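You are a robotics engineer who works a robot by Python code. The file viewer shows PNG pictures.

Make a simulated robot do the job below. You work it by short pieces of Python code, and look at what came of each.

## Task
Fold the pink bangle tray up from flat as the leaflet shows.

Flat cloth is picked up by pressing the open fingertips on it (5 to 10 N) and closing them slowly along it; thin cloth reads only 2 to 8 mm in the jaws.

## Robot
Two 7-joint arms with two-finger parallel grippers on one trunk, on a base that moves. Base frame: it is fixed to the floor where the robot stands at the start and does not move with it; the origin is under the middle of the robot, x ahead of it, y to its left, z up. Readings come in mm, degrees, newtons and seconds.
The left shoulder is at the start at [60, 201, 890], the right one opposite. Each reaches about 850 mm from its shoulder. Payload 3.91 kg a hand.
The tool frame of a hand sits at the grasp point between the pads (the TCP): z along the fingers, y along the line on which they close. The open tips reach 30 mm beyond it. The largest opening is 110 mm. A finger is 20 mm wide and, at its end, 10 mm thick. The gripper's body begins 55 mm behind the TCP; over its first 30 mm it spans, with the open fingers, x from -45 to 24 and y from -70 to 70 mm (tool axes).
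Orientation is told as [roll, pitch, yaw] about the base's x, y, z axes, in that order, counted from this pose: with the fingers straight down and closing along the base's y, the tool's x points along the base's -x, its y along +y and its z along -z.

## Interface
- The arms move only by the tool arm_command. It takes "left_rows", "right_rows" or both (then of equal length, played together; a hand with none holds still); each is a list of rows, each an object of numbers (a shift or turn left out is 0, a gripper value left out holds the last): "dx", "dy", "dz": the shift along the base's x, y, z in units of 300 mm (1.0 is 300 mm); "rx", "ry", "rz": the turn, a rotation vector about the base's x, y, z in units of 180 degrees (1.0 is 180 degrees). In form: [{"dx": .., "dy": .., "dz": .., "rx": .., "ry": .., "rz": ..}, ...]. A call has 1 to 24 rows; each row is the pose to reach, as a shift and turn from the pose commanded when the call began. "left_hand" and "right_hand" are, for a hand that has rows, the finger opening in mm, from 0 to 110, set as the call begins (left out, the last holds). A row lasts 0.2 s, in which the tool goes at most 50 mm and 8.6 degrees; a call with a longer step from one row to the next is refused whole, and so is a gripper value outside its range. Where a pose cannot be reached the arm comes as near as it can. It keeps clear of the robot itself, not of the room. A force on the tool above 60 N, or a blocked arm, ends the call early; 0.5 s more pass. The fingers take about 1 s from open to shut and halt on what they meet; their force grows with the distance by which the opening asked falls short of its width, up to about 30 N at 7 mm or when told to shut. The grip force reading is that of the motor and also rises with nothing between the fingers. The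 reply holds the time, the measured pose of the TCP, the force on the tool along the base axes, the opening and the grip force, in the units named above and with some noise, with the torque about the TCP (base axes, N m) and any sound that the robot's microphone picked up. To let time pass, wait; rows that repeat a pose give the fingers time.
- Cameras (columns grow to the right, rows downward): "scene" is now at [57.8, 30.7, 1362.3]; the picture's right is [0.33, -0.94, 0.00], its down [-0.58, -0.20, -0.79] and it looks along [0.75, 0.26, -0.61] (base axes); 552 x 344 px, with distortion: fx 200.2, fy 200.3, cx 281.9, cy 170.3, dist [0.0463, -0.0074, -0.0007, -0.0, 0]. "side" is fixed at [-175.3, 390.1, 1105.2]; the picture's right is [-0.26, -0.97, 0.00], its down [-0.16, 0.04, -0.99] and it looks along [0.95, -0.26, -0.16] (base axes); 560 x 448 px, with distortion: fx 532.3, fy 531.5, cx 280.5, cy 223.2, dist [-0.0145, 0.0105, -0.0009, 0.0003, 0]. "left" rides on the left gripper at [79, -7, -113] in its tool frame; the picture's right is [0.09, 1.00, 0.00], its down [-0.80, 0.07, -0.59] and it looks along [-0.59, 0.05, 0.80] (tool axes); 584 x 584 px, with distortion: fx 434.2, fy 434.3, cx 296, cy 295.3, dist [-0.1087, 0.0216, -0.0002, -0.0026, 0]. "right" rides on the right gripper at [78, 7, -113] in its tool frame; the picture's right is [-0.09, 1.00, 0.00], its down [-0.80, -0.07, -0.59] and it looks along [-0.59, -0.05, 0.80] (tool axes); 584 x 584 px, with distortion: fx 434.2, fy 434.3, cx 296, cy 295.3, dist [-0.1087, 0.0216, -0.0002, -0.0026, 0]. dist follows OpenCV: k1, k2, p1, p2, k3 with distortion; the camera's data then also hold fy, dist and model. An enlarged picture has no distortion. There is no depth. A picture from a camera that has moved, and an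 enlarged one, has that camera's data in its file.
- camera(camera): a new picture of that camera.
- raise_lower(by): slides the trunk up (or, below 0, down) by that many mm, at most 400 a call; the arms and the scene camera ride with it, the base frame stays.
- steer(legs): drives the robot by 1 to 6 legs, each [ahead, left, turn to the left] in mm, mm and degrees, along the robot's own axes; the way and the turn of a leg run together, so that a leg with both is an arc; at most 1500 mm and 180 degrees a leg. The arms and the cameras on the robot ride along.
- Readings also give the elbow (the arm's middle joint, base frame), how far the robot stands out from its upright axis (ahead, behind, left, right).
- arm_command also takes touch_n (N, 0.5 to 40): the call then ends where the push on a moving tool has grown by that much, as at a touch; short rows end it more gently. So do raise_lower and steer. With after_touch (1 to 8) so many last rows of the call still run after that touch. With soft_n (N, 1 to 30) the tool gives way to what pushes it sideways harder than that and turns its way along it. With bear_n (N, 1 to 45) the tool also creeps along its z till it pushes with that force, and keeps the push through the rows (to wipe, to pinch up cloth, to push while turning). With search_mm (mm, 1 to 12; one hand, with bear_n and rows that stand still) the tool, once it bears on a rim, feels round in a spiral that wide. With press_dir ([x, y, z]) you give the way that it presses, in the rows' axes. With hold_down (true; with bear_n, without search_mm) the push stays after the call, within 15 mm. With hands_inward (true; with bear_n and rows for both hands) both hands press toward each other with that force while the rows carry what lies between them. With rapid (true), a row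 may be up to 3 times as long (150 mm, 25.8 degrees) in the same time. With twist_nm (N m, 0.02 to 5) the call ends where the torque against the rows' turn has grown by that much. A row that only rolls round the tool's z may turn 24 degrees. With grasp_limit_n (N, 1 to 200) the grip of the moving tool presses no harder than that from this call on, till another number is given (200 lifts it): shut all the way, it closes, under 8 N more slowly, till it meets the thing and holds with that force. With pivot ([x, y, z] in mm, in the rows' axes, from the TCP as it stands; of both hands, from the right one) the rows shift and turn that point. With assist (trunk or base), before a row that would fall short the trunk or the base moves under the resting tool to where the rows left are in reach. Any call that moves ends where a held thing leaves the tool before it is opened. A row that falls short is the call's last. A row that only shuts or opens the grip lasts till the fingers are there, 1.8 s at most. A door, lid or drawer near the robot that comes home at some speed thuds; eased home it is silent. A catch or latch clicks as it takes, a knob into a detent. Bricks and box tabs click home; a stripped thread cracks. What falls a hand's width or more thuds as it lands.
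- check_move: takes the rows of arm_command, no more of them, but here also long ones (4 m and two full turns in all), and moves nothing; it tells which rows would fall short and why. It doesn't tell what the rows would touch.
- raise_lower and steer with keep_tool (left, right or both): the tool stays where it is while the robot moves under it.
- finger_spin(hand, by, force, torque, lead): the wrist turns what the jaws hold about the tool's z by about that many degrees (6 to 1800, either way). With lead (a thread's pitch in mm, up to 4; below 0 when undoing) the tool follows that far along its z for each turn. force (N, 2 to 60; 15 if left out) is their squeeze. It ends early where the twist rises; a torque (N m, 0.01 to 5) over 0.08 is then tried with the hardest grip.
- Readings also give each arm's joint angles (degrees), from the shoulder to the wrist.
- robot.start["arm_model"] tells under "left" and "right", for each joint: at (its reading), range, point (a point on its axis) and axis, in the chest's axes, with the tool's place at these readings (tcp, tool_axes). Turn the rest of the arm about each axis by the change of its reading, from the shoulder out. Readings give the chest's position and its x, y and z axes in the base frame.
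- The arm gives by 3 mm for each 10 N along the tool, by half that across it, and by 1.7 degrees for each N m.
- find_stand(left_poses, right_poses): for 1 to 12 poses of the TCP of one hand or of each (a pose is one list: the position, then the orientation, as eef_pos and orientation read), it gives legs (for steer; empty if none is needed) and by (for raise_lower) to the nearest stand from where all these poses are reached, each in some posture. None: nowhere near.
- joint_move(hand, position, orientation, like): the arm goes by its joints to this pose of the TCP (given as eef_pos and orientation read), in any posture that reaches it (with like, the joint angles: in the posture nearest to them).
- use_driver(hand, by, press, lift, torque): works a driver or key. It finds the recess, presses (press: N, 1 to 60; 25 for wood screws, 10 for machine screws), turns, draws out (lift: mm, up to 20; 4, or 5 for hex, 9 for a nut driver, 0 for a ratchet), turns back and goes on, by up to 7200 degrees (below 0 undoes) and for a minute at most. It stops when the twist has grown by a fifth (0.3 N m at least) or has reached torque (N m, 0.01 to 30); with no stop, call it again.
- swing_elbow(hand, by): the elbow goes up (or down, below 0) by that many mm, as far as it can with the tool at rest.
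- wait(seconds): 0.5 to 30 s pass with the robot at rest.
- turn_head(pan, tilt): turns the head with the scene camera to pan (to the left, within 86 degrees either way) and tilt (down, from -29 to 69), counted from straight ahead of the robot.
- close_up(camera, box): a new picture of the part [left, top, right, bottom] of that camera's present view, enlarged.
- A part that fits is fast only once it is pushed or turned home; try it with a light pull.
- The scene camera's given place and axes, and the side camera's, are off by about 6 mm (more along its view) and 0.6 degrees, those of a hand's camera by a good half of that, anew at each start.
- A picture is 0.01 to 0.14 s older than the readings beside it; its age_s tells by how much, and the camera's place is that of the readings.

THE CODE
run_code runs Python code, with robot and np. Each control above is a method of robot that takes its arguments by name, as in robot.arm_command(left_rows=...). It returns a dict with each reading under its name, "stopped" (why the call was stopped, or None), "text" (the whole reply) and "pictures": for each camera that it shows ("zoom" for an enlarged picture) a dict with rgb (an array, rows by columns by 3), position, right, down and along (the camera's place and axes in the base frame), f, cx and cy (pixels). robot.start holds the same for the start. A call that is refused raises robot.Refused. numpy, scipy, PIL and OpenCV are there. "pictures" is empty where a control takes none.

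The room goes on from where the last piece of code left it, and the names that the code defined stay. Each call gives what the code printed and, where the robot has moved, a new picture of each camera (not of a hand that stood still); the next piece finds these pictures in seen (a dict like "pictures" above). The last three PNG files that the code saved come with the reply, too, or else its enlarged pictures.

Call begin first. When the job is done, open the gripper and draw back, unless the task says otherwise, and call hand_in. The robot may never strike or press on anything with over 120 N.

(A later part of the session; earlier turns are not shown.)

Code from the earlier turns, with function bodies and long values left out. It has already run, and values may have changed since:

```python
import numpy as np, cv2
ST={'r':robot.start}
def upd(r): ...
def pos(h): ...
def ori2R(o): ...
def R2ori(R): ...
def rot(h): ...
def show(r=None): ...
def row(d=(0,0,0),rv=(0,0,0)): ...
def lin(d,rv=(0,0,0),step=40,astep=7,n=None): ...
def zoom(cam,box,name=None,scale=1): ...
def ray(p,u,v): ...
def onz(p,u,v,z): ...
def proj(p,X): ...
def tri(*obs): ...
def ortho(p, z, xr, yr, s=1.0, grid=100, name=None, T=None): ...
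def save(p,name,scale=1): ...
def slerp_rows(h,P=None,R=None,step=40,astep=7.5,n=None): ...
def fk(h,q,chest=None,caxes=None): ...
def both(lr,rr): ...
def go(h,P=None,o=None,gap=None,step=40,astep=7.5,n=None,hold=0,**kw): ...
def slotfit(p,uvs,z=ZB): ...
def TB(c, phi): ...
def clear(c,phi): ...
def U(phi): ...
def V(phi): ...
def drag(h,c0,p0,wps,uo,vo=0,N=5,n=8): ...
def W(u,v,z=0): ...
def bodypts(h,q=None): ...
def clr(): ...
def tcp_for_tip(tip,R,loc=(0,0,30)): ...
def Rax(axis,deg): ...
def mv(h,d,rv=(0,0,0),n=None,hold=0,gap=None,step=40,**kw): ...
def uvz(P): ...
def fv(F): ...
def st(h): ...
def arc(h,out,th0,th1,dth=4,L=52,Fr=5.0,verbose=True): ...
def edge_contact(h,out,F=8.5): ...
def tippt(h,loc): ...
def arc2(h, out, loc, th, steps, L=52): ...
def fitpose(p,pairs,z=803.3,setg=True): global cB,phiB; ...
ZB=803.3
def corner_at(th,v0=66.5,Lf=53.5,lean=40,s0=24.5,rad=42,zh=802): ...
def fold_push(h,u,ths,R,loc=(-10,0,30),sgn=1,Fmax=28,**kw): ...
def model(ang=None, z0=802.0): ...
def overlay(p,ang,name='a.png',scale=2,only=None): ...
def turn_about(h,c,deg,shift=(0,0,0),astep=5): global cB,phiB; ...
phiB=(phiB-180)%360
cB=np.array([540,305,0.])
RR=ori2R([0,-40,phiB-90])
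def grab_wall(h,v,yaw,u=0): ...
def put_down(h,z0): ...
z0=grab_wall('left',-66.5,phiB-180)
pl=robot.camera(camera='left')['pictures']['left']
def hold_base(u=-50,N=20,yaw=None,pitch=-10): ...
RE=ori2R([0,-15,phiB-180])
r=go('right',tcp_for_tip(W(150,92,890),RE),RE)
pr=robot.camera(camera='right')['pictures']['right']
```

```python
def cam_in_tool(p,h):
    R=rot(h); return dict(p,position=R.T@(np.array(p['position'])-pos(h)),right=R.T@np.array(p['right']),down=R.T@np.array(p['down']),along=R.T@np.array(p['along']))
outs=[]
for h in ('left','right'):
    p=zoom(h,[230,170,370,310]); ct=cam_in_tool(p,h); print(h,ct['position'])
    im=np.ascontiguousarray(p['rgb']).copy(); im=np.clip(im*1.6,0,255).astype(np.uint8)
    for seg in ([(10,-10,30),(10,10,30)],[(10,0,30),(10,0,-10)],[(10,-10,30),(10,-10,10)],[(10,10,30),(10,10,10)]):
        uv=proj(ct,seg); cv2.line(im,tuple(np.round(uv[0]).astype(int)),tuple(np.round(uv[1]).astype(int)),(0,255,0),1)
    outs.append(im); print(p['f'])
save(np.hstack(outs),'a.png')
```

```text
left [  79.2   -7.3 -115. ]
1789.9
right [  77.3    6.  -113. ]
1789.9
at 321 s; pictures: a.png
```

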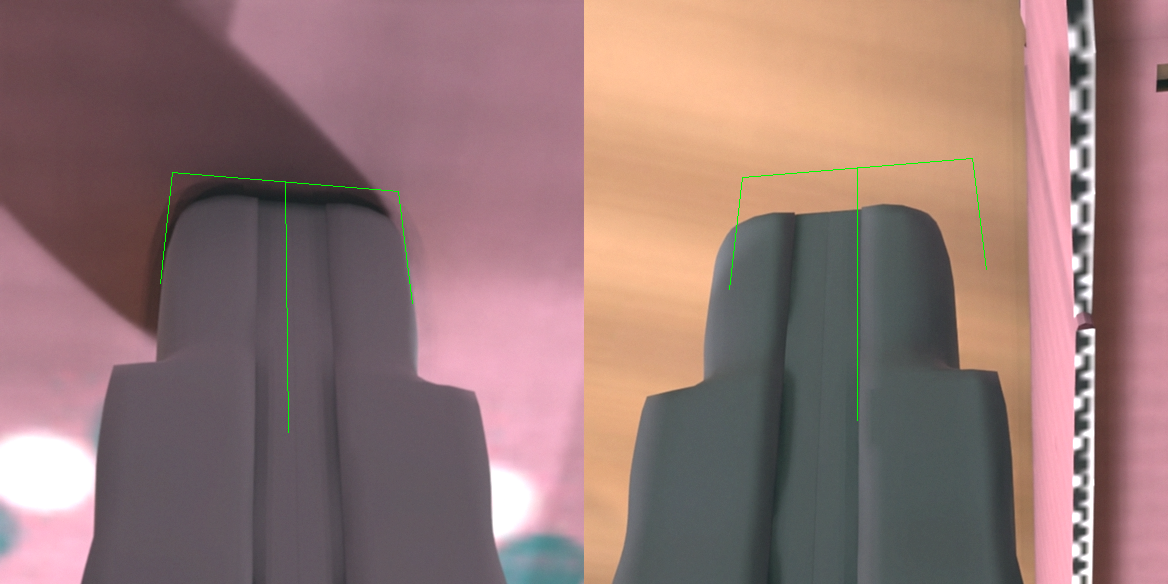

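```python
def fixcam(p,h):
    p=dict(p)
    if h=='right': p['position']=np.array(p['position'])+2.8*np.array(p['right'])-2.2*np.array(p['down'])
    if h=='left': p['position']=np.array(p['position'])-0.4*np.array(p['right'])
    return p
def cam(h): return fixcam(robot.camera(camera=h)['pictures'][h],h)
FING=np.array([(x,s*w,z) for x in (-10,10) for s in (-1,1) for w,z in ((8.5,29),(10,24),(10,13.5),(13.5,13),(14.5,0),(15,-10))],float)
def ear_tcp(beta,sv,R,p=42,ztip=813,back=0):
    b=np.radians(beta); u,v=U(phiB),V(phiB)
    d=np.cos(b)*u-sv*np.sin(b)*v; n=-np.sin(b)*u-sv*np.cos(b)*v
    H=W(106,sv*66,0); tip=R@np.array([0,0,30.]); Q=FING@R.T-tip; Q=Q[Q[:,2]+ztip<849]
    s=Q@n; w=np.exp((s-s.max())/1.5); along=(w*(Q@d)).sum()/w.sum()
    T=H+d*(p-along)-n*(s.max()+1.4+back); T[2]=ztip
    return T-tip
def ear(sv,R,betas,p=42,Fmax=12):
    for be in betas:
        r=go('right',ear_tcp(be,sv,R,p),R,step=6,hold=2); F=fv(r['right_ft_force'])
        print('beta',be,'tip',uvz(tippt('right',(0,0,30))),'F',F)
        if np.linalg.norm(F)>Fmax or r['stopped']: print('halt'); break
T=ear_tcp(0,1,RE,back=8)
r=go('right',T+[0,0,55],RE); r=go('right',T,RE,step=15); clr()
ear(1,RE,[0,12,25,40,55,70,85,100,113,125])
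r=upd(robot.wait(seconds=1.5)); clr()
i1=overlay(cam('right'),{'W-':89,'W+':92,'E++':125},None,1.2)
ear(1,RE,[110,95,80,65])
i2=overlay(cam('right'),{'W-':89,'W+':92,'E++':90},None,1.2); save(np.hstack([i1,i2]),'a.png')
```

```text
{'left': {'wall': 112, 'back': 178, 'leaf': 185}, 'right': {'wall': 304, 'back': 420, 'leaf': 70}, 'hands': 109} elbows [351.1, 359.1, 1114.1] [273.7, 10.9, 1290.5]
beta 0 tip [142.6  83.3 815.7] F [-0.2  0.3  0. ]
beta 12 tip [150.1  73.3 812.4] F [0.1 0.6 0.3]
beta 25 tip [151.2  64.3 813.3] F [ 1.3  0.4 -1.2]
beta 40 tip [146.9  52.  814.5] F [1.5 3.6 2.2]
beta 55 tip [136.3  42.1 812.6] F [0.8 1.4 0.8]
beta 70 tip [132.   37.  812.2] F [ 0.5  0.5 -0.6]
beta 85 tip [120.7  29.6 813.6] F [1.4 0.3 0.1]
beta 100 tip [108.6  17.6 813.2] F [1.4 0.  0. ]
beta 113 tip [ 99.3  15.9 812.5] F [ 0.3  0.6 -0.2]
beta 125 tip [ 90.3  19.8 814.6] F [ 0.4 -0.1 -0.6]
{'left': {'wall': 112, 'back': 178, 'leaf': 185}, 'right': {'wall': 222, 'back': 394, 'leaf': 118}, 'hands': 28} elbows [347.3, 359.1, 1113.5] [284.8, 57.8, 1263.9]
beta 110 tip [104.7  15.7 811.6] F [0.3 0.2 0. ]
beta 95 tip [112.8  19.3 813.5] F [-0.1 -0.2  0.1]
beta 80 tip [122.3  33.3 812.4] F [0.  0.6 0.2]
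beta 65 tip [134.   38.3 812.1] F [0.9 0.1 1.2]
at 339 s; pictures: scene, right, side, a.png
```

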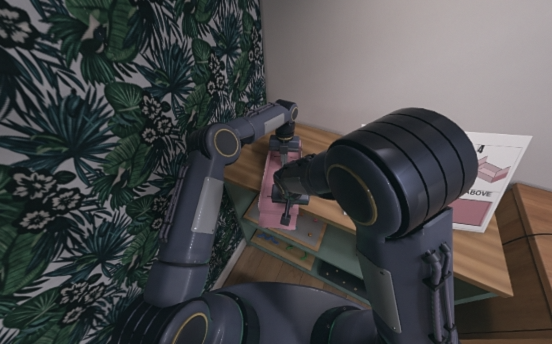

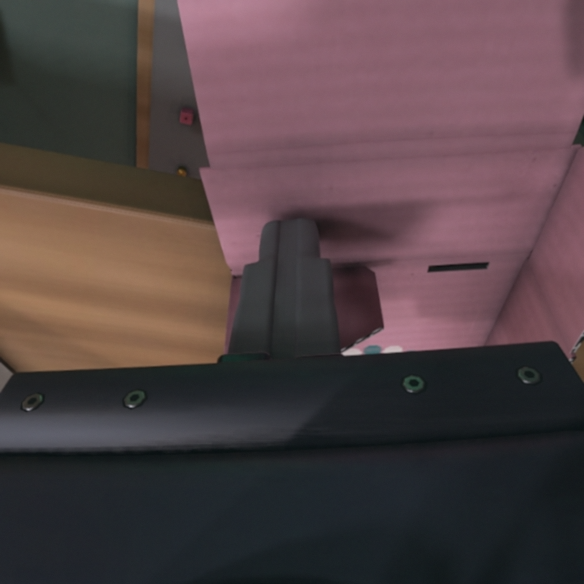

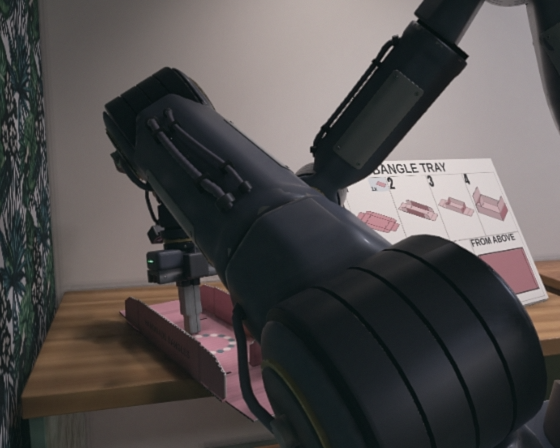

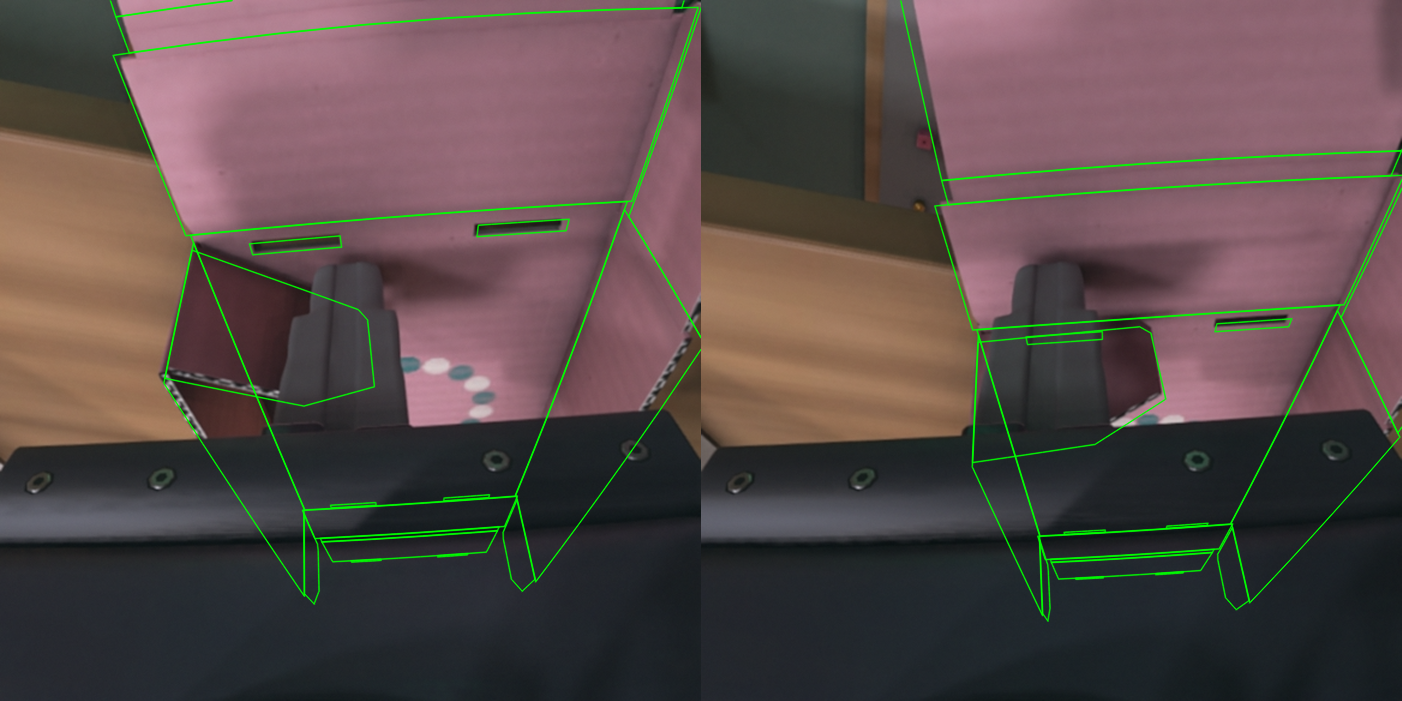

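```python
r=go('right',tcp_for_tip(W(150,40,880),RE),RE,step=20)
r=upd(robot.swing_elbow(hand='left',by=-25)); st('left'); clr()
r=upd(robot.arm_command(left_rows=[row()]*5,bear_n=20,press_dir=[0,0,-1],hold_down=True)); st('left'); clr()
F1=np.array([(x,y,z) for x in (-10,10) for y,z in ((0,29),(0,13),(0,-10),(8.5,29),(10,24),(10,13.5),(13.5,13),(14.5,0),(15,-10))],float)
def ear_open(beta,sv,R,p=42,ztip=813,back=0,gmin=28):
    # pushes with the finger on the ear's side; returns TCP and opening
    b=np.radians(beta); u,v=U(phiB),V(phiB)
    d=np.cos(b)*u-sv*np.sin(b)*v; n=-np.sin(b)*u-sv*np.cos(b)*v
    sy=np.sign(R[:,1]@v)*sv
    H=W(106,sv*66,0); tip=R@np.array([0,0,30.]); Q=(F1*[1,sy,1])@R.T-tip; Q=Q[Q[:,2]+ztip<849]
    s=Q@n; w=np.exp((s-s.max())/1.5); along=(w*(Q@d)).sum()/w.sum()
    T=H+d*(p-along)-n*(s.max()+1.4+back); T[2]=ztip
    g=float(np.clip(2*sv*uvz(T)[1],gmin,110))
    return T-sv*v*g/2-tip,g
for be in (0,12,25,40,55,70,85,100,113,125): T,g=ear_open(be,-1,RE); print(be,uvz(T+RE@[0,0,30]),round(g))
T,g=ear_open(0,-1,RE,back=7)
r=go('right',T+[0,0,65],RE,gap=110); clr(); print(r['stopped'],uvz(pos('right')),uvz(T))
overlay(cam('right'),{'W-':89,'W+':92,'E++':90},'a.png',1.6)
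```

```text
left uvz [-54.8   1.1 833.7] F(uvz) [ 3.1  0.3 19.5] ori [0.2, -9.5, -159.8] gap 0.3
{'left': {'wall': 90, 'back': 180, 'leaf': 182}, 'right': {'wall': 263, 'back': 445, 'leaf': 132}, 'hands': 58} elbows [349.5, 383.1, 1091.2] [236.6, -10.5, 1307.2]
left uvz [-54.8   1.  833.7] F(uvz) [ 3.2  0.1 20.6] ori [0.3, -9.6, -159.8] gap 0.3
{'left': {'wall': 90, 'back': 180, 'leaf': 183}, 'right': {'wall': 262, 'back': 445, 'leaf': 132}, 'hands': 58} elbows [349.5, 383.1, 1091.2] [240.8, -10.2, 1307.9]
0 [145.7 -12.4 813. ] 110
12 [154.2  -4.2 813. ] 110
25 [153.2   0.  813. ] 100
40 [148.2   0.  813. ] 81
55 [140.7   0.  813. ] 65
70 [131.5  -0.  813. ] 52
85 [120.8   0.  813. ] 40
100 [109.6  -0.  813. ] 33
113 [ 99.8   0.  813. ] 34
125 [ 90.9  -0.  813. ] 40
{'left': {'wall': 90, 'back': 180, 'leaf': 182}, 'right': {'wall': 205, 'back': 461, 'leaf': 180}, 'hands': 21} elbows [348.4, 385.0, 1091.3] [230.2, 28.3, 1293.1]
None [153.4 -21.  906.3] [153.4 -19.4 842. ]
at 344 s; pictures: scene, right, side, a.png
```

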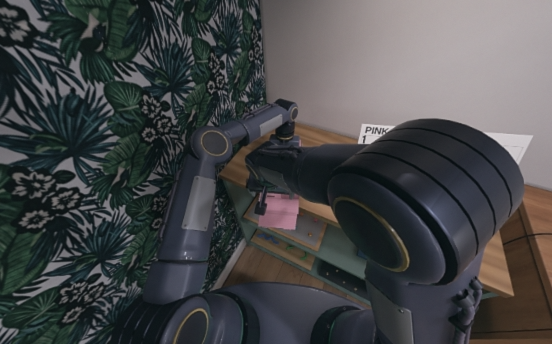

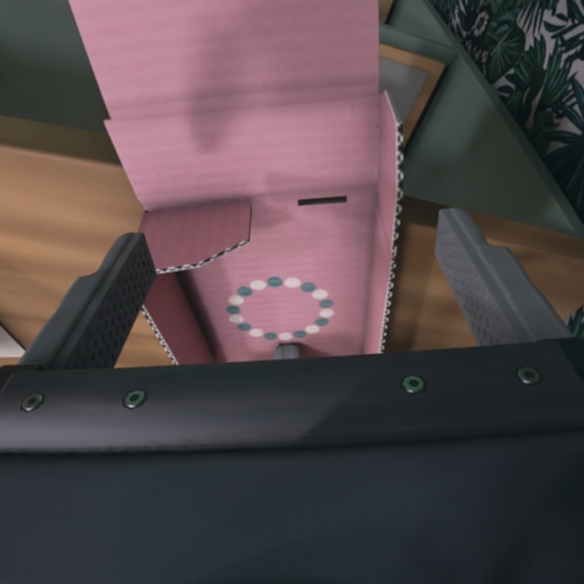

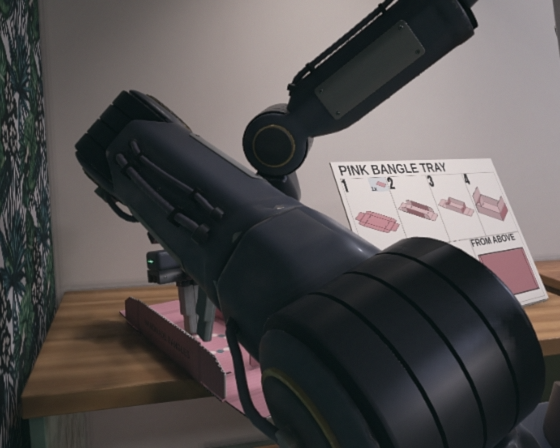

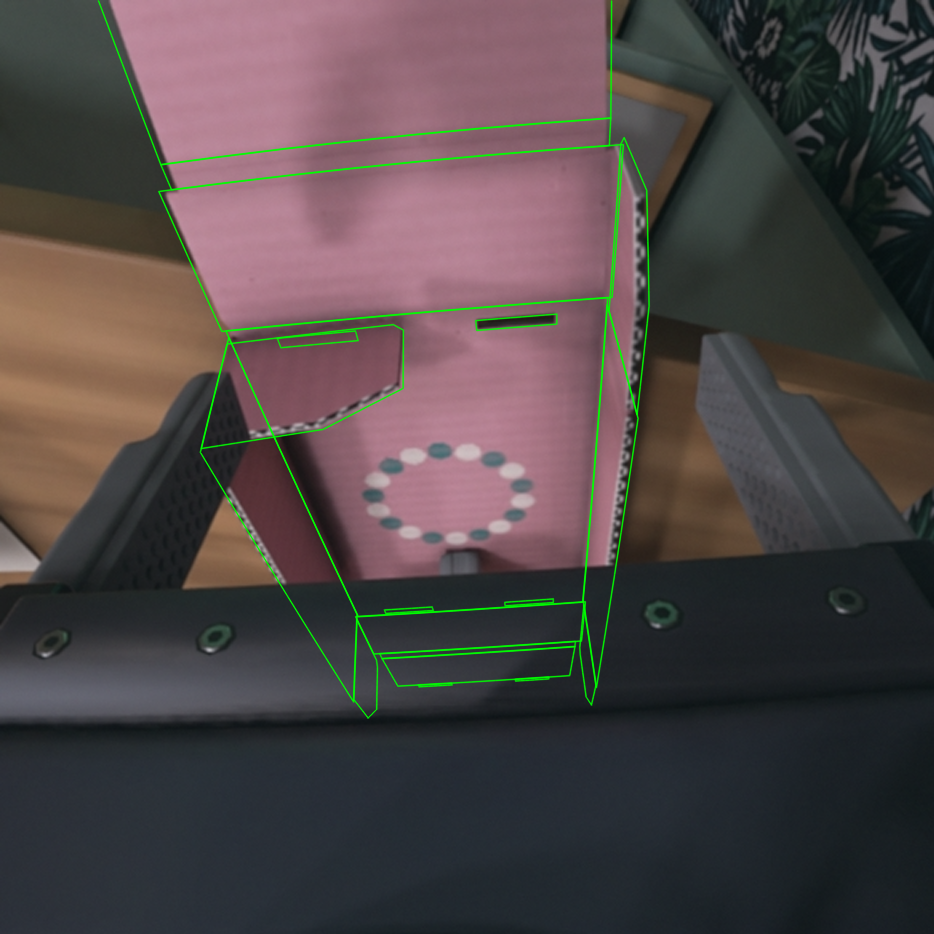

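```python
r=go('right',T,RE,step=15); clr()
def ear2(sv,R,betas,Fmax=12,gfix=None):
    for be in betas:
        T,g=ear_open(be,sv,R)
        if be>=100: g=34
        if abs(g-ST['r']['right_finger_gap'])<3: g=None
        r=go('right',T,R,step=6,hold=2,gap=g); F=fv(r['right_ft_force'])
        print('beta',be,'tip',uvz(tippt('right',(0,0,30))),'gap',r['right_finger_gap'],'F',F)
        if np.linalg.norm(F)>Fmax or r['stopped']: print('halt'); break
ear2(-1,RE,[0,12,25,40,55,70,85,100,113,126])
r=upd(robot.wait(seconds=1.5)); clr()
i1=overlay(cam('right'),{'W-':89,'W+':92,'E++':125,'E+-':125},None,1.2)
r=go('right',tcp_for_tip(W(135,0,814),RE),RE,step=10)
r=go('right',tcp_for_tip(W(150,0,870),RE),RE,step=20,gap=100)
i2=overlay(cam('right'),{'W-':89,'W+':92,'E++':90,'E+-':90},None,1.2); save(np.hstack([i1,i2]),'a.png')
```

```text
{'left': {'wall': 89, 'back': 180, 'leaf': 183}, 'right': {'wall': 206, 'back': 460, 'leaf': 166}, 'hands': 29} elbows [348.4, 385.0, 1091.3] [238.8, 67.7, 1271.9]
beta 0 tip [145.  -11.9 813.4] gap 109.9 F [0.3 0.1 0.3]
beta 12 tip [156.1  -3.9 812.3] gap 109.9 F [-0.5 -0.9 -0.2]
beta 25 tip [151.9  -0.1 813.3] gap 100.1 F [ 0.8 -0.7  0.1]
beta 40 tip [148.6  -0.6 812. ] gap 81.1 F [-0.  -1.3 -0.1]
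beta 55 tip [141.6   1.1 813.2] gap 64.1 F [ 0.9 -0.1  0.3]
beta 70 tip [130.9  -0.6 812.3] gap 51.6 F [-0.1 -0.5 -0.3]
beta 85 tip [120.8   1.8 815.1] gap 40.1 F [ 0.6 -0.1  0.5]
beta 100 tip [110.9   0.  812.5] gap 34.2 F [ 1.1 -0.8 -0.1]
beta 113 tip [ 99.6  -1.6 811.6] gap 34.4 F [ 0.5  0.1 -0.6]
beta 126 tip [ 89.4   1.1 812.8] gap 34.3 F [ 1.7 -0.9  1.1]
{'left': {'wall': 90, 'back': 180, 'leaf': 182}, 'right': {'wall': 204, 'back': 402, 'leaf': 137}, 'hands': 21} elbows [348.4, 385.0, 1091.3] [280.9, 69.5, 1257.9]
at 359 s; pictures: scene, right, side, a.png
```

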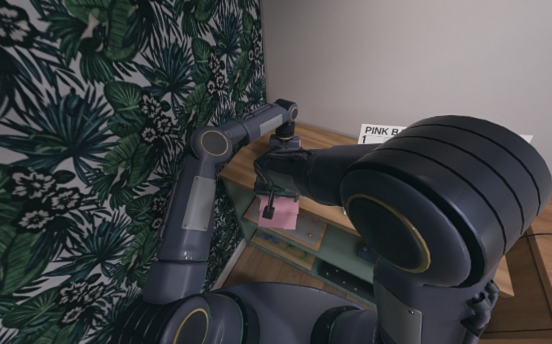

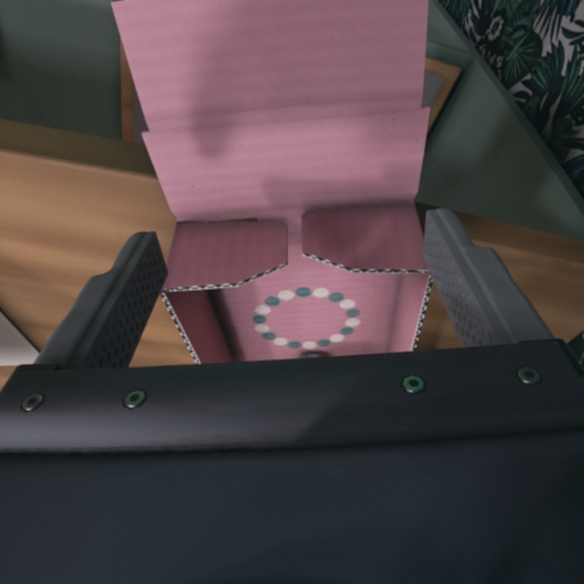

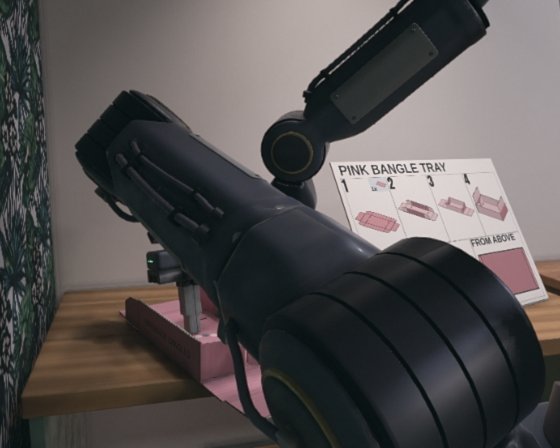

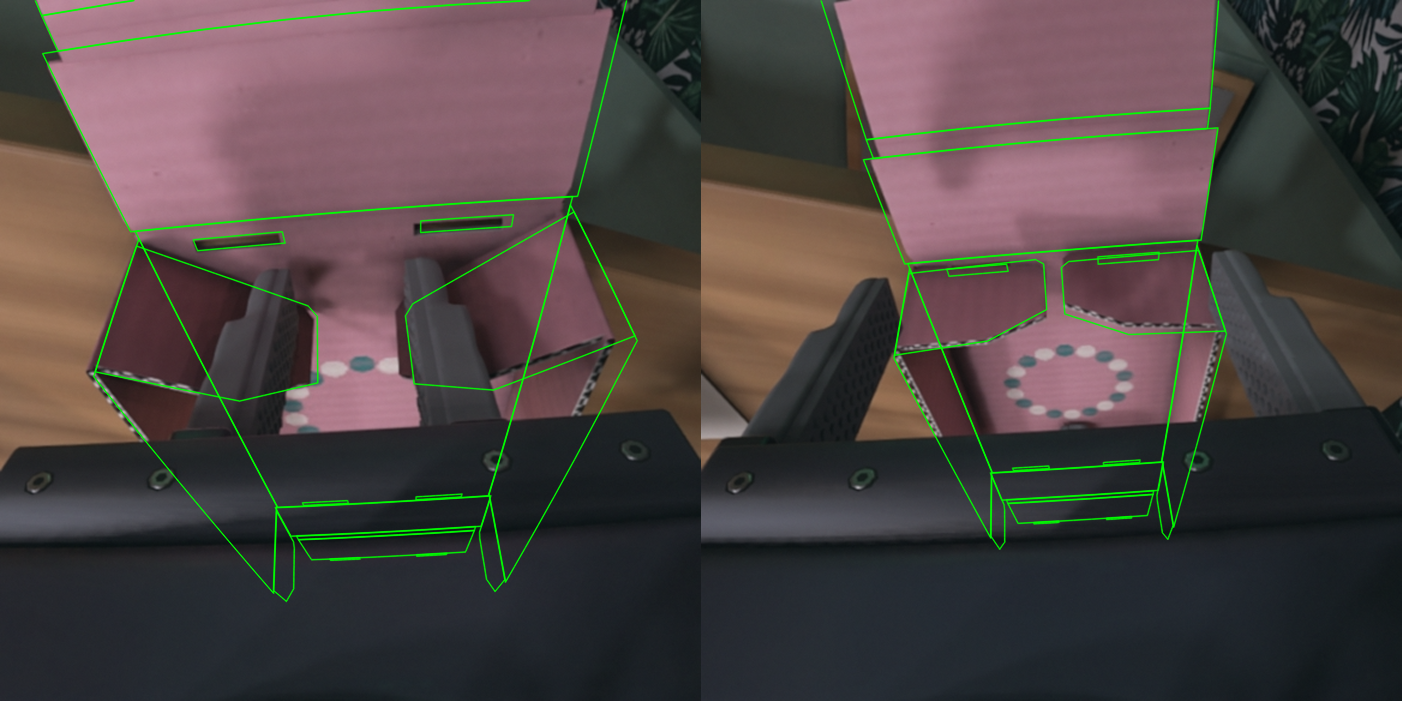

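```python
def park_right():
    r=go('right',pos('right')+[-10,-30,70]); r=go('right',[390,80,1040],[0,-15,30]); r=go('right',[370,-10,1080],[0,-15,43]); clr()
park_right()
r=mv('left',[0,0,90],step=30)
r=go('left',W(0,65,925),[0,0,phiB-360],gap=40); clr()
pl=cam('left'); overlay(pl,{'W-':90,'W+':92,'E++':88,'E+-':86},'a.png',1.6)
```

```text
{'left': {'wall': 90, 'back': 180, 'leaf': 183}, 'right': {'wall': 490, 'back': 490, 'leaf': 239}, 'hands': 251} elbows [346.7, 381.7, 1095.6] [249.6, -345.5, 1227.1]
{'left': {'wall': 106, 'back': 224, 'leaf': 77}, 'right': {'wall': 488, 'back': 487, 'leaf': 237}, 'hands': 216} elbows [311.8, 366.1, 1177.0] [249.8, -344.4, 1228.5]
at 365 s; pictures: scene, right, left, side, a.png
```

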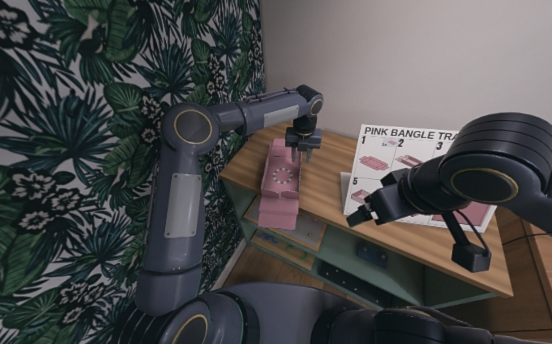

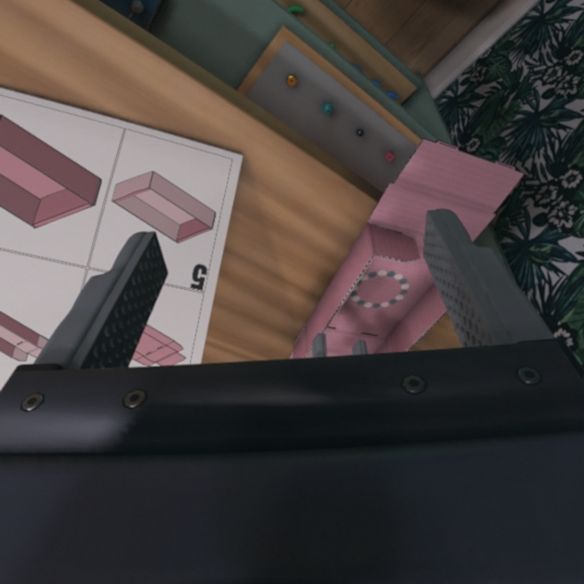

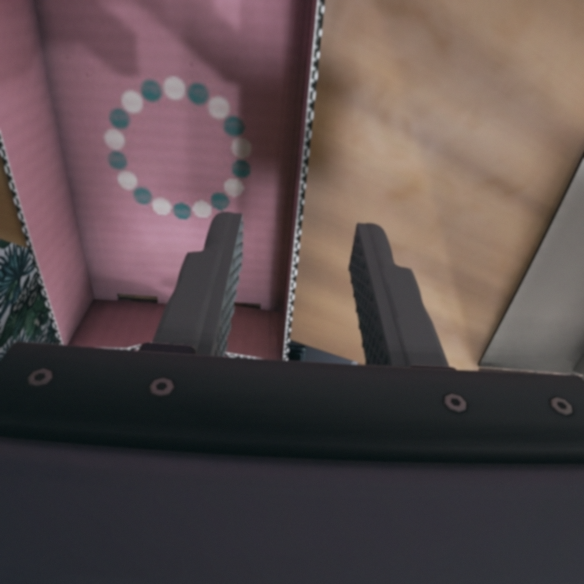

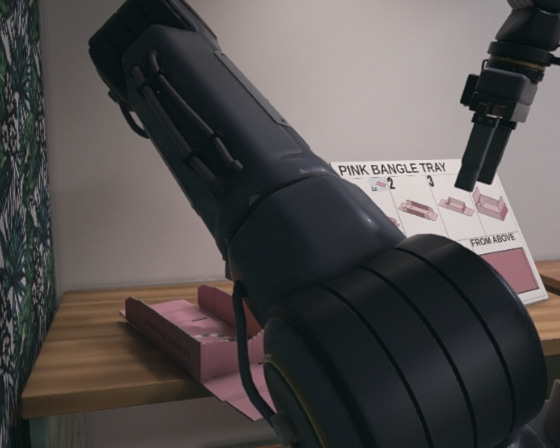

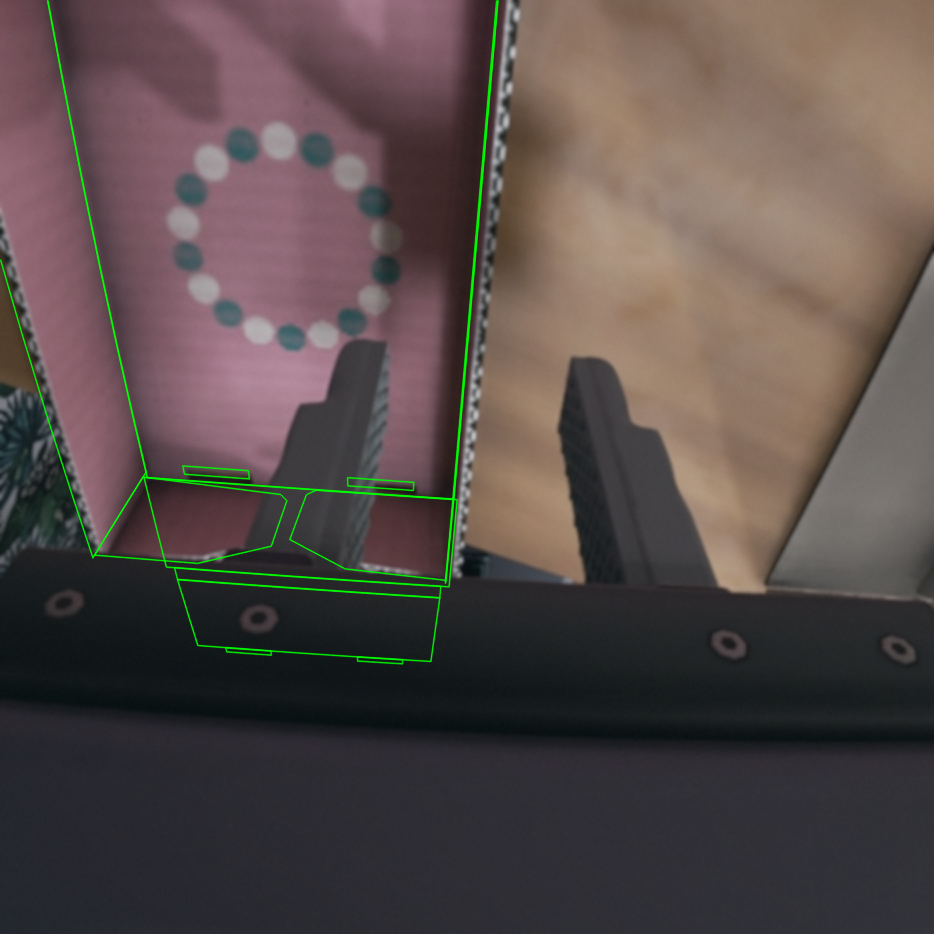

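```python
def half_turn(v=66.5,target=(565,290)):
    global cB,phiB
    z0=grab_wall('left',v,phiB-360)
    r=mv('left',[0,0,35],n=4)
    r=turn_about('left',cB,40,shift=(538-cB[0],287-cB[1],0)); clr()
    r=turn_about('left',cB,50); clr()
    r=turn_about('left',cB,50); clr()
    r=turn_about('left',cB,40,shift=(target[0]-cB[0],target[1]-cB[1],0)); clr()
    phiB=(phiB-180)%360
    put_down('left',z0)
half_turn()
r=go('left',W(45,0,960),[0,0,phiB-180],gap=100); clr()
pl=cam('left'); overlay(pl,{'W-':90,'W+':90,'E-+':88,'E--':88},'a.png',1.8)
```

```text
left uvz [ -0.2  66.6 849.9] F(uvz) [ 0.3 -0.1  0.4] ori [-0.1, -0.1, -159.7] gap 2.4
{'left': {'wall': 106, 'back': 248, 'leaf': 125}, 'right': {'wall': 488, 'back': 488, 'leaf': 237}, 'hands': 229} elbows [314.6, 366.2, 1173.0] [249.1, -348.0, 1230.5]
{'left': {'wall': 98, 'back': 229, 'leaf': 180}, 'right': {'wall': 488, 'back': 488, 'leaf': 237}, 'hands': 241} elbows [309.6, 374.2, 1180.5] [249.1, -348.0, 1230.5]
{'left': {'wall': 91, 'back': 294, 'leaf': 205}, 'right': {'wall': 488, 'back': 488, 'leaf': 237}, 'hands': 250} elbows [273.2, 381.8, 1214.7] [249.1, -348.0, 1230.5]
{'left': {'wall': 100, 'back': 314, 'leaf': 213}, 'right': {'wall': 488, 'back': 488, 'leaf': 237}, 'hands': 243} elbows [263.9, 369.6, 1233.5] [249.4, -347.6, 1227.6]
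STOP stopped in row 5 (left hand): the force on the tool changed by as much as was asked; the c
left uvz [ -0.2 -68.9 850.1] F(uvz) [-1.1 -0.2  0. ] ori [-0.3, 0.2, 19.9] gap 2.4
{'left': {'wall': 140, 'back': 334, 'leaf': 136}, 'right': {'wall': 488, 'back': 488, 'leaf': 237}, 'hands': 201} elbows [231.2, 334.4, 1270.7] [251.1, -345.1, 1227.3]
at 387 s; pictures: scene, left, side, a.png
```

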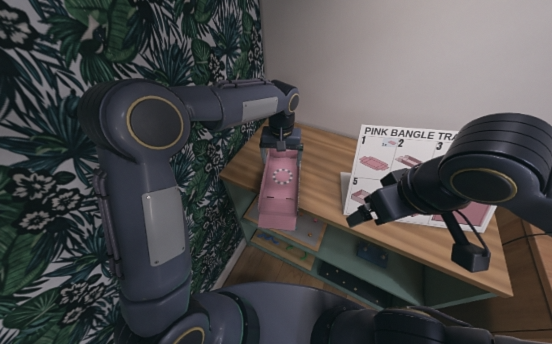

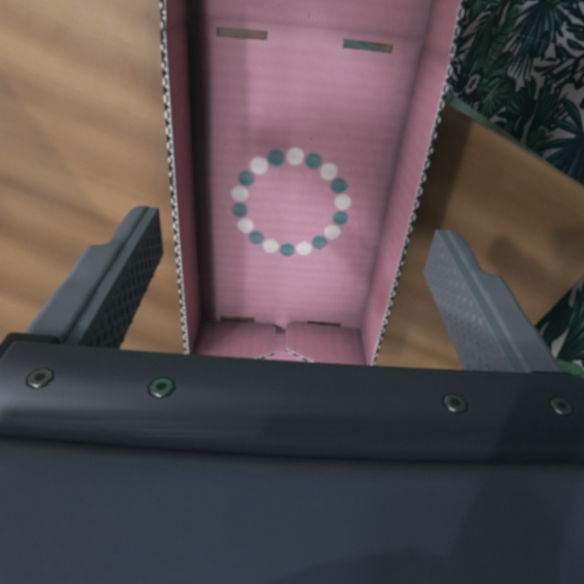

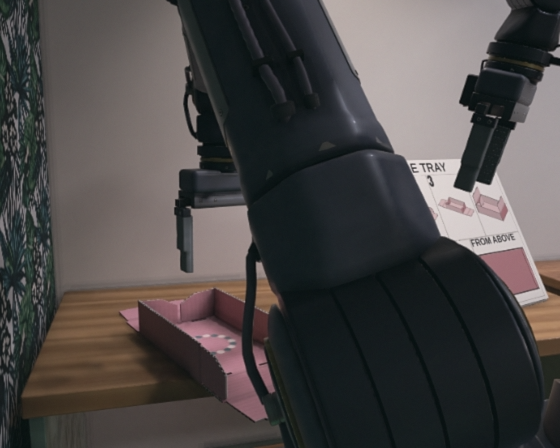

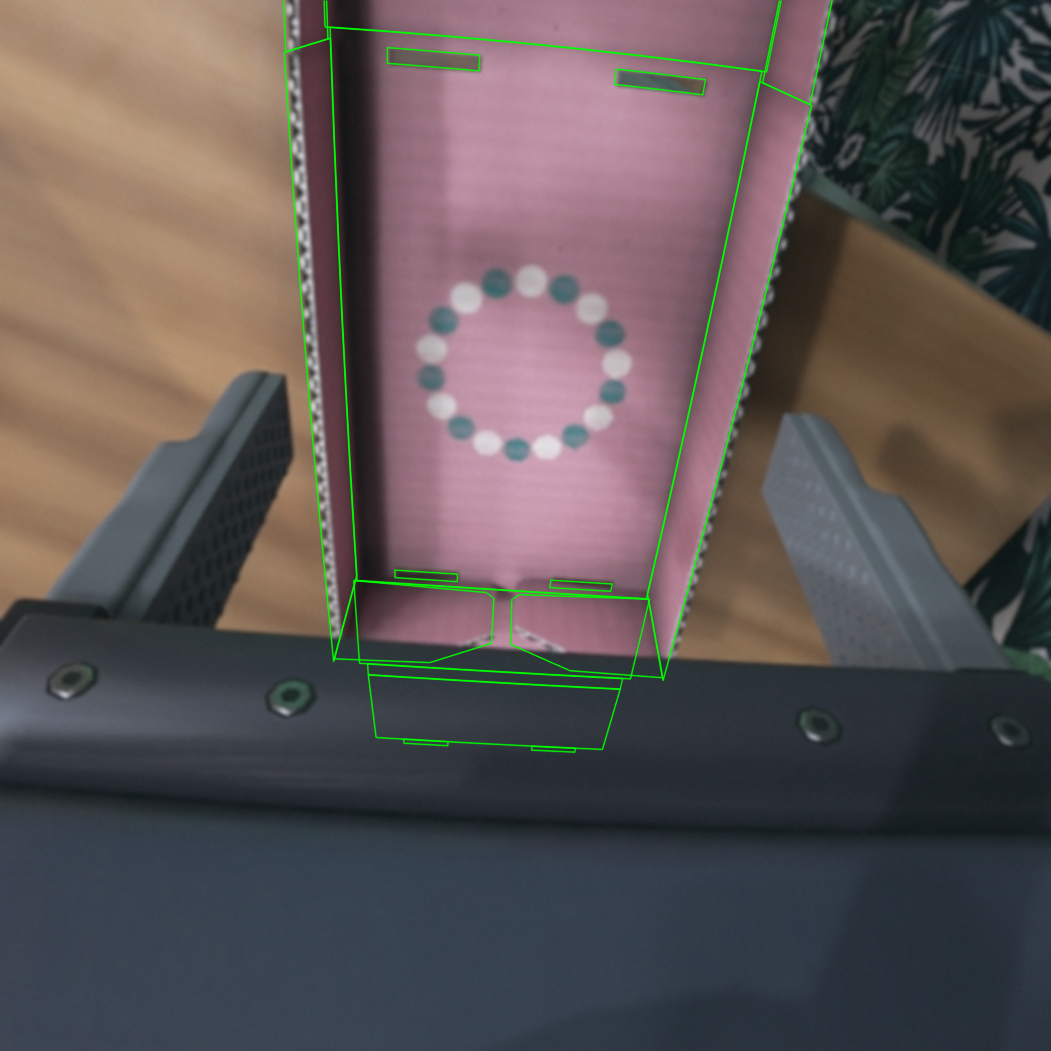

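```python
hold_base()
if ST['r']['left_elbow'][1]<380:
    r=upd(robot.swing_elbow(hand='left',by=-20)); r=upd(robot.arm_command(left_rows=[row()]*5,bear_n=20,press_dir=[0,0,-1],hold_down=True)); clr()
r=go('right',[400,130,1000],RE,gap=0); clr()
T=ear_tcp(0,1,RE,back=8)
r=go('right',T+[0,0,70],RE); r=go('right',T,RE,step=15); clr()
ear(1,RE,[0,12,25,40,55,70,85,100,113,124])
ear(1,RE,[100,75])
r=go('right',tcp_for_tip(W(150,30,880),RE),RE,step=20)
T,g=ear_open(0,-1,RE,back=7)
r=go('right',T+[0,0,65],RE,gap=110,hold=3); clr()
overlay(cam('right'),{'W-':89,'W+':90,'E++':90,'E-+':88,'E--':88},'a.png',1.6)
```

```text
{'left': {'wall': 104, 'back': 181, 'leaf': 161}, 'right': {'wall': 488, 'back': 488, 'leaf': 237}, 'hands': 237} elbows [339.2, 370.0, 1130.6] [251.3, -344.8, 1229.9]
left uvz [-53.9  -1.8 833.9] F(uvz) [ 3.8 -3.  21.2] ori [-0.4, -9.9, -159.9] gap 0.0
{'left': {'wall': 91, 'back': 182, 'leaf': 182}, 'right': {'wall': 488, 'back': 489, 'leaf': 238}, 'hands': 249} elbows [348.0, 380.7, 1098.9] [252.5, -344.5, 1232.4]
[-5.1, 72.5, 29.0, 44.0, -43.1, 87.1, -149.1]
{'left': {'wall': 90, 'back': 182, 'leaf': 182}, 'right': {'wall': 333, 'back': 478, 'leaf': 171}, 'hands': 104} elbows [348.0, 380.7, 1098.9] [218.3, -138.5, 1330.8]
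{'left': {'wall': 90, 'back': 183, 'leaf': 181}, 'right': {'wall': 307, 'back': 423, 'leaf': 71}, 'hands': 123} elbows [348.0, 382.9, 1099.8] [272.6, 8.5, 1295.5]
beta 0 tip [142.   83.1 813.3] F [-0.6  0.2  0.4]
beta 12 tip [149.5  73.8 814.3] F [-0.2 -0.2 -1.1]
beta 25 tip [151.1  62.2 811.4] F [-0.6  0.7  0.2]
beta 40 tip [145.5  53.9 813.8] F [ 0.5  1.3 -0.2]
beta 55 tip [138.   42.3 812.8] F [0.1 0.9 0.7]
beta 70 tip [132.1  35.8 813.2] F [ 0.8  0.5 -0.3]
beta 85 tip [120.   28.8 811.5] F [ 1.2 -0.7 -0.2]
beta 100 tip [109.5  17.9 814.4] F [ 0.8  0.  -0.6]
beta 113 tip [ 99.2  17.1 814.2] F [-0.1  0.4  0.1]
beta 124 tip [ 92.2  18.6 812.5] F [ 0.5 -0.2  0.6]
beta 100 tip [108.2  17.2 811.9] F [0.  0.6 0.2]
beta 75 tip [128.   35.1 812.7] F [ 0.6  0.2 -0.1]
{'left': {'wall': 90, 'back': 183, 'leaf': 182}, 'right': {'wall': 205, 'back': 464, 'leaf': 181}, 'hands': 20} elbows [351.8, 384.6, 1096.5] [228.1, 32.2, 1296.4]
at 416 s; pictures: scene, right, left, side, a.png
```

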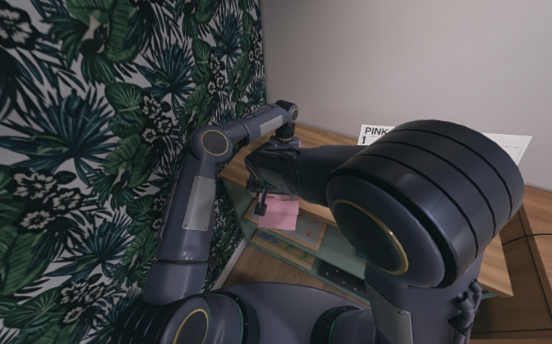

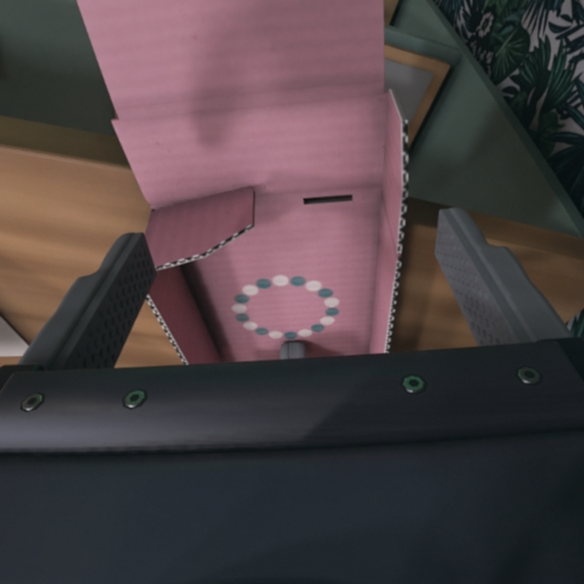

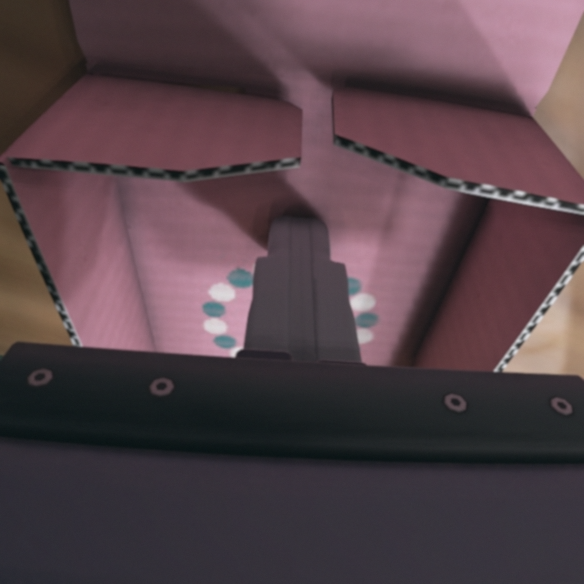

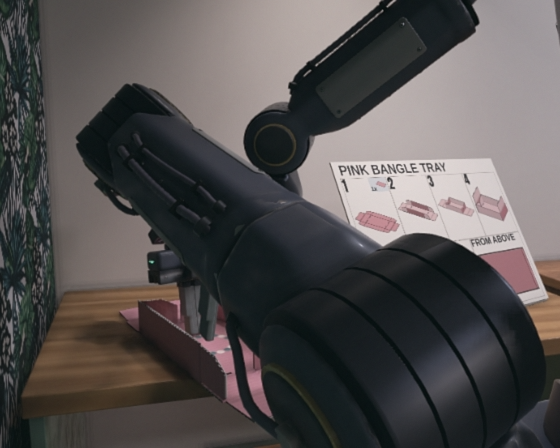

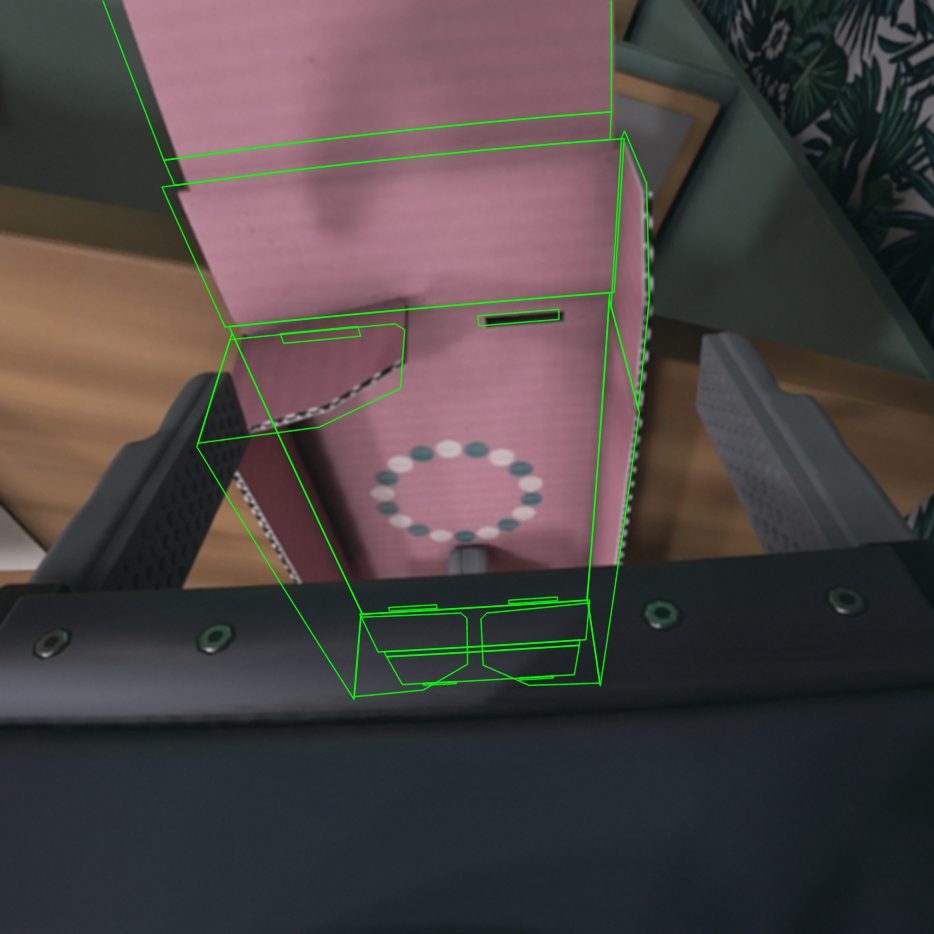

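```python
cB=cB-V(phiB)*1.5
T,g=ear_open(0,-1,RE,back=7)
r=go('right',T,RE,step=15); clr()
ear2(-1,RE,[0,12,25,40,55,70,85,100,113,128])
r=upd(robot.wait(seconds=1.5)); clr()
i1=overlay(cam('right'),{'W-':89,'W+':90,'E++':128,'E+-':128},None,1.2)
r=go('right',tcp_for_tip(W(135,0,814),RE),RE,step=10)
r=go('right',tcp_for_tip(W(150,0,870),RE),RE,step=20,gap=100)
i2=overlay(cam('right'),{'W-':89,'W+':90,'E++':90,'E+-':90},None,1.2); save(np.hstack([i1,i2]),'a.png')
```

```text
{'left': {'wall': 90, 'back': 183, 'leaf': 181}, 'right': {'wall': 205, 'back': 464, 'leaf': 169}, 'hands': 30} elbows [348.8, 382.3, 1096.7] [241.8, 67.1, 1273.5]
beta 0 tip [147.3 -11.8 812.6] gap 109.9 F [ 0.2 -0.5  1. ]
beta 12 tip [153.8  -3.8 813.8] gap 110.0 F [-0.5 -1.5 -0.4]
beta 25 tip [154.   -0.4 812.1] gap 100.1 F [ 1.1 -0.1  1.1]
beta 40 tip [148.3   0.  812.1] gap 81.1 F [0.3 0.8 0.1]
beta 55 tip [140.4  -0.6 814.7] gap 64.2 F [ 1.4 -0.8 -0.1]
beta 70 tip [131.7   0.  810.9] gap 51.4 F [ 1.2 -0.1 -0.5]
beta 85 tip [120.2   0.9 814.5] gap 40.3 F [ 1.1  0.3 -0.1]
beta 100 tip [110.3  -0.8 811.7] gap 34.2 F [0.8 0.4 0.1]
beta 113 tip [100.2  -0.2 814. ] gap 34.2 F [ 1.  -0.2 -1.2]
beta 128 tip [ 89.    1.6 811.8] gap 34.2 F [ 2.  -0.1  0. ]
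{'left': {'wall': 90, 'back': 183, 'leaf': 181}, 'right': {'wall': 204, 'back': 404, 'leaf': 138}, 'hands': 22} elbows [350.5, 380.9, 1098.2] [280.5, 68.0, 1262.0]
at 430 s; pictures: scene, right, side, a.png
```

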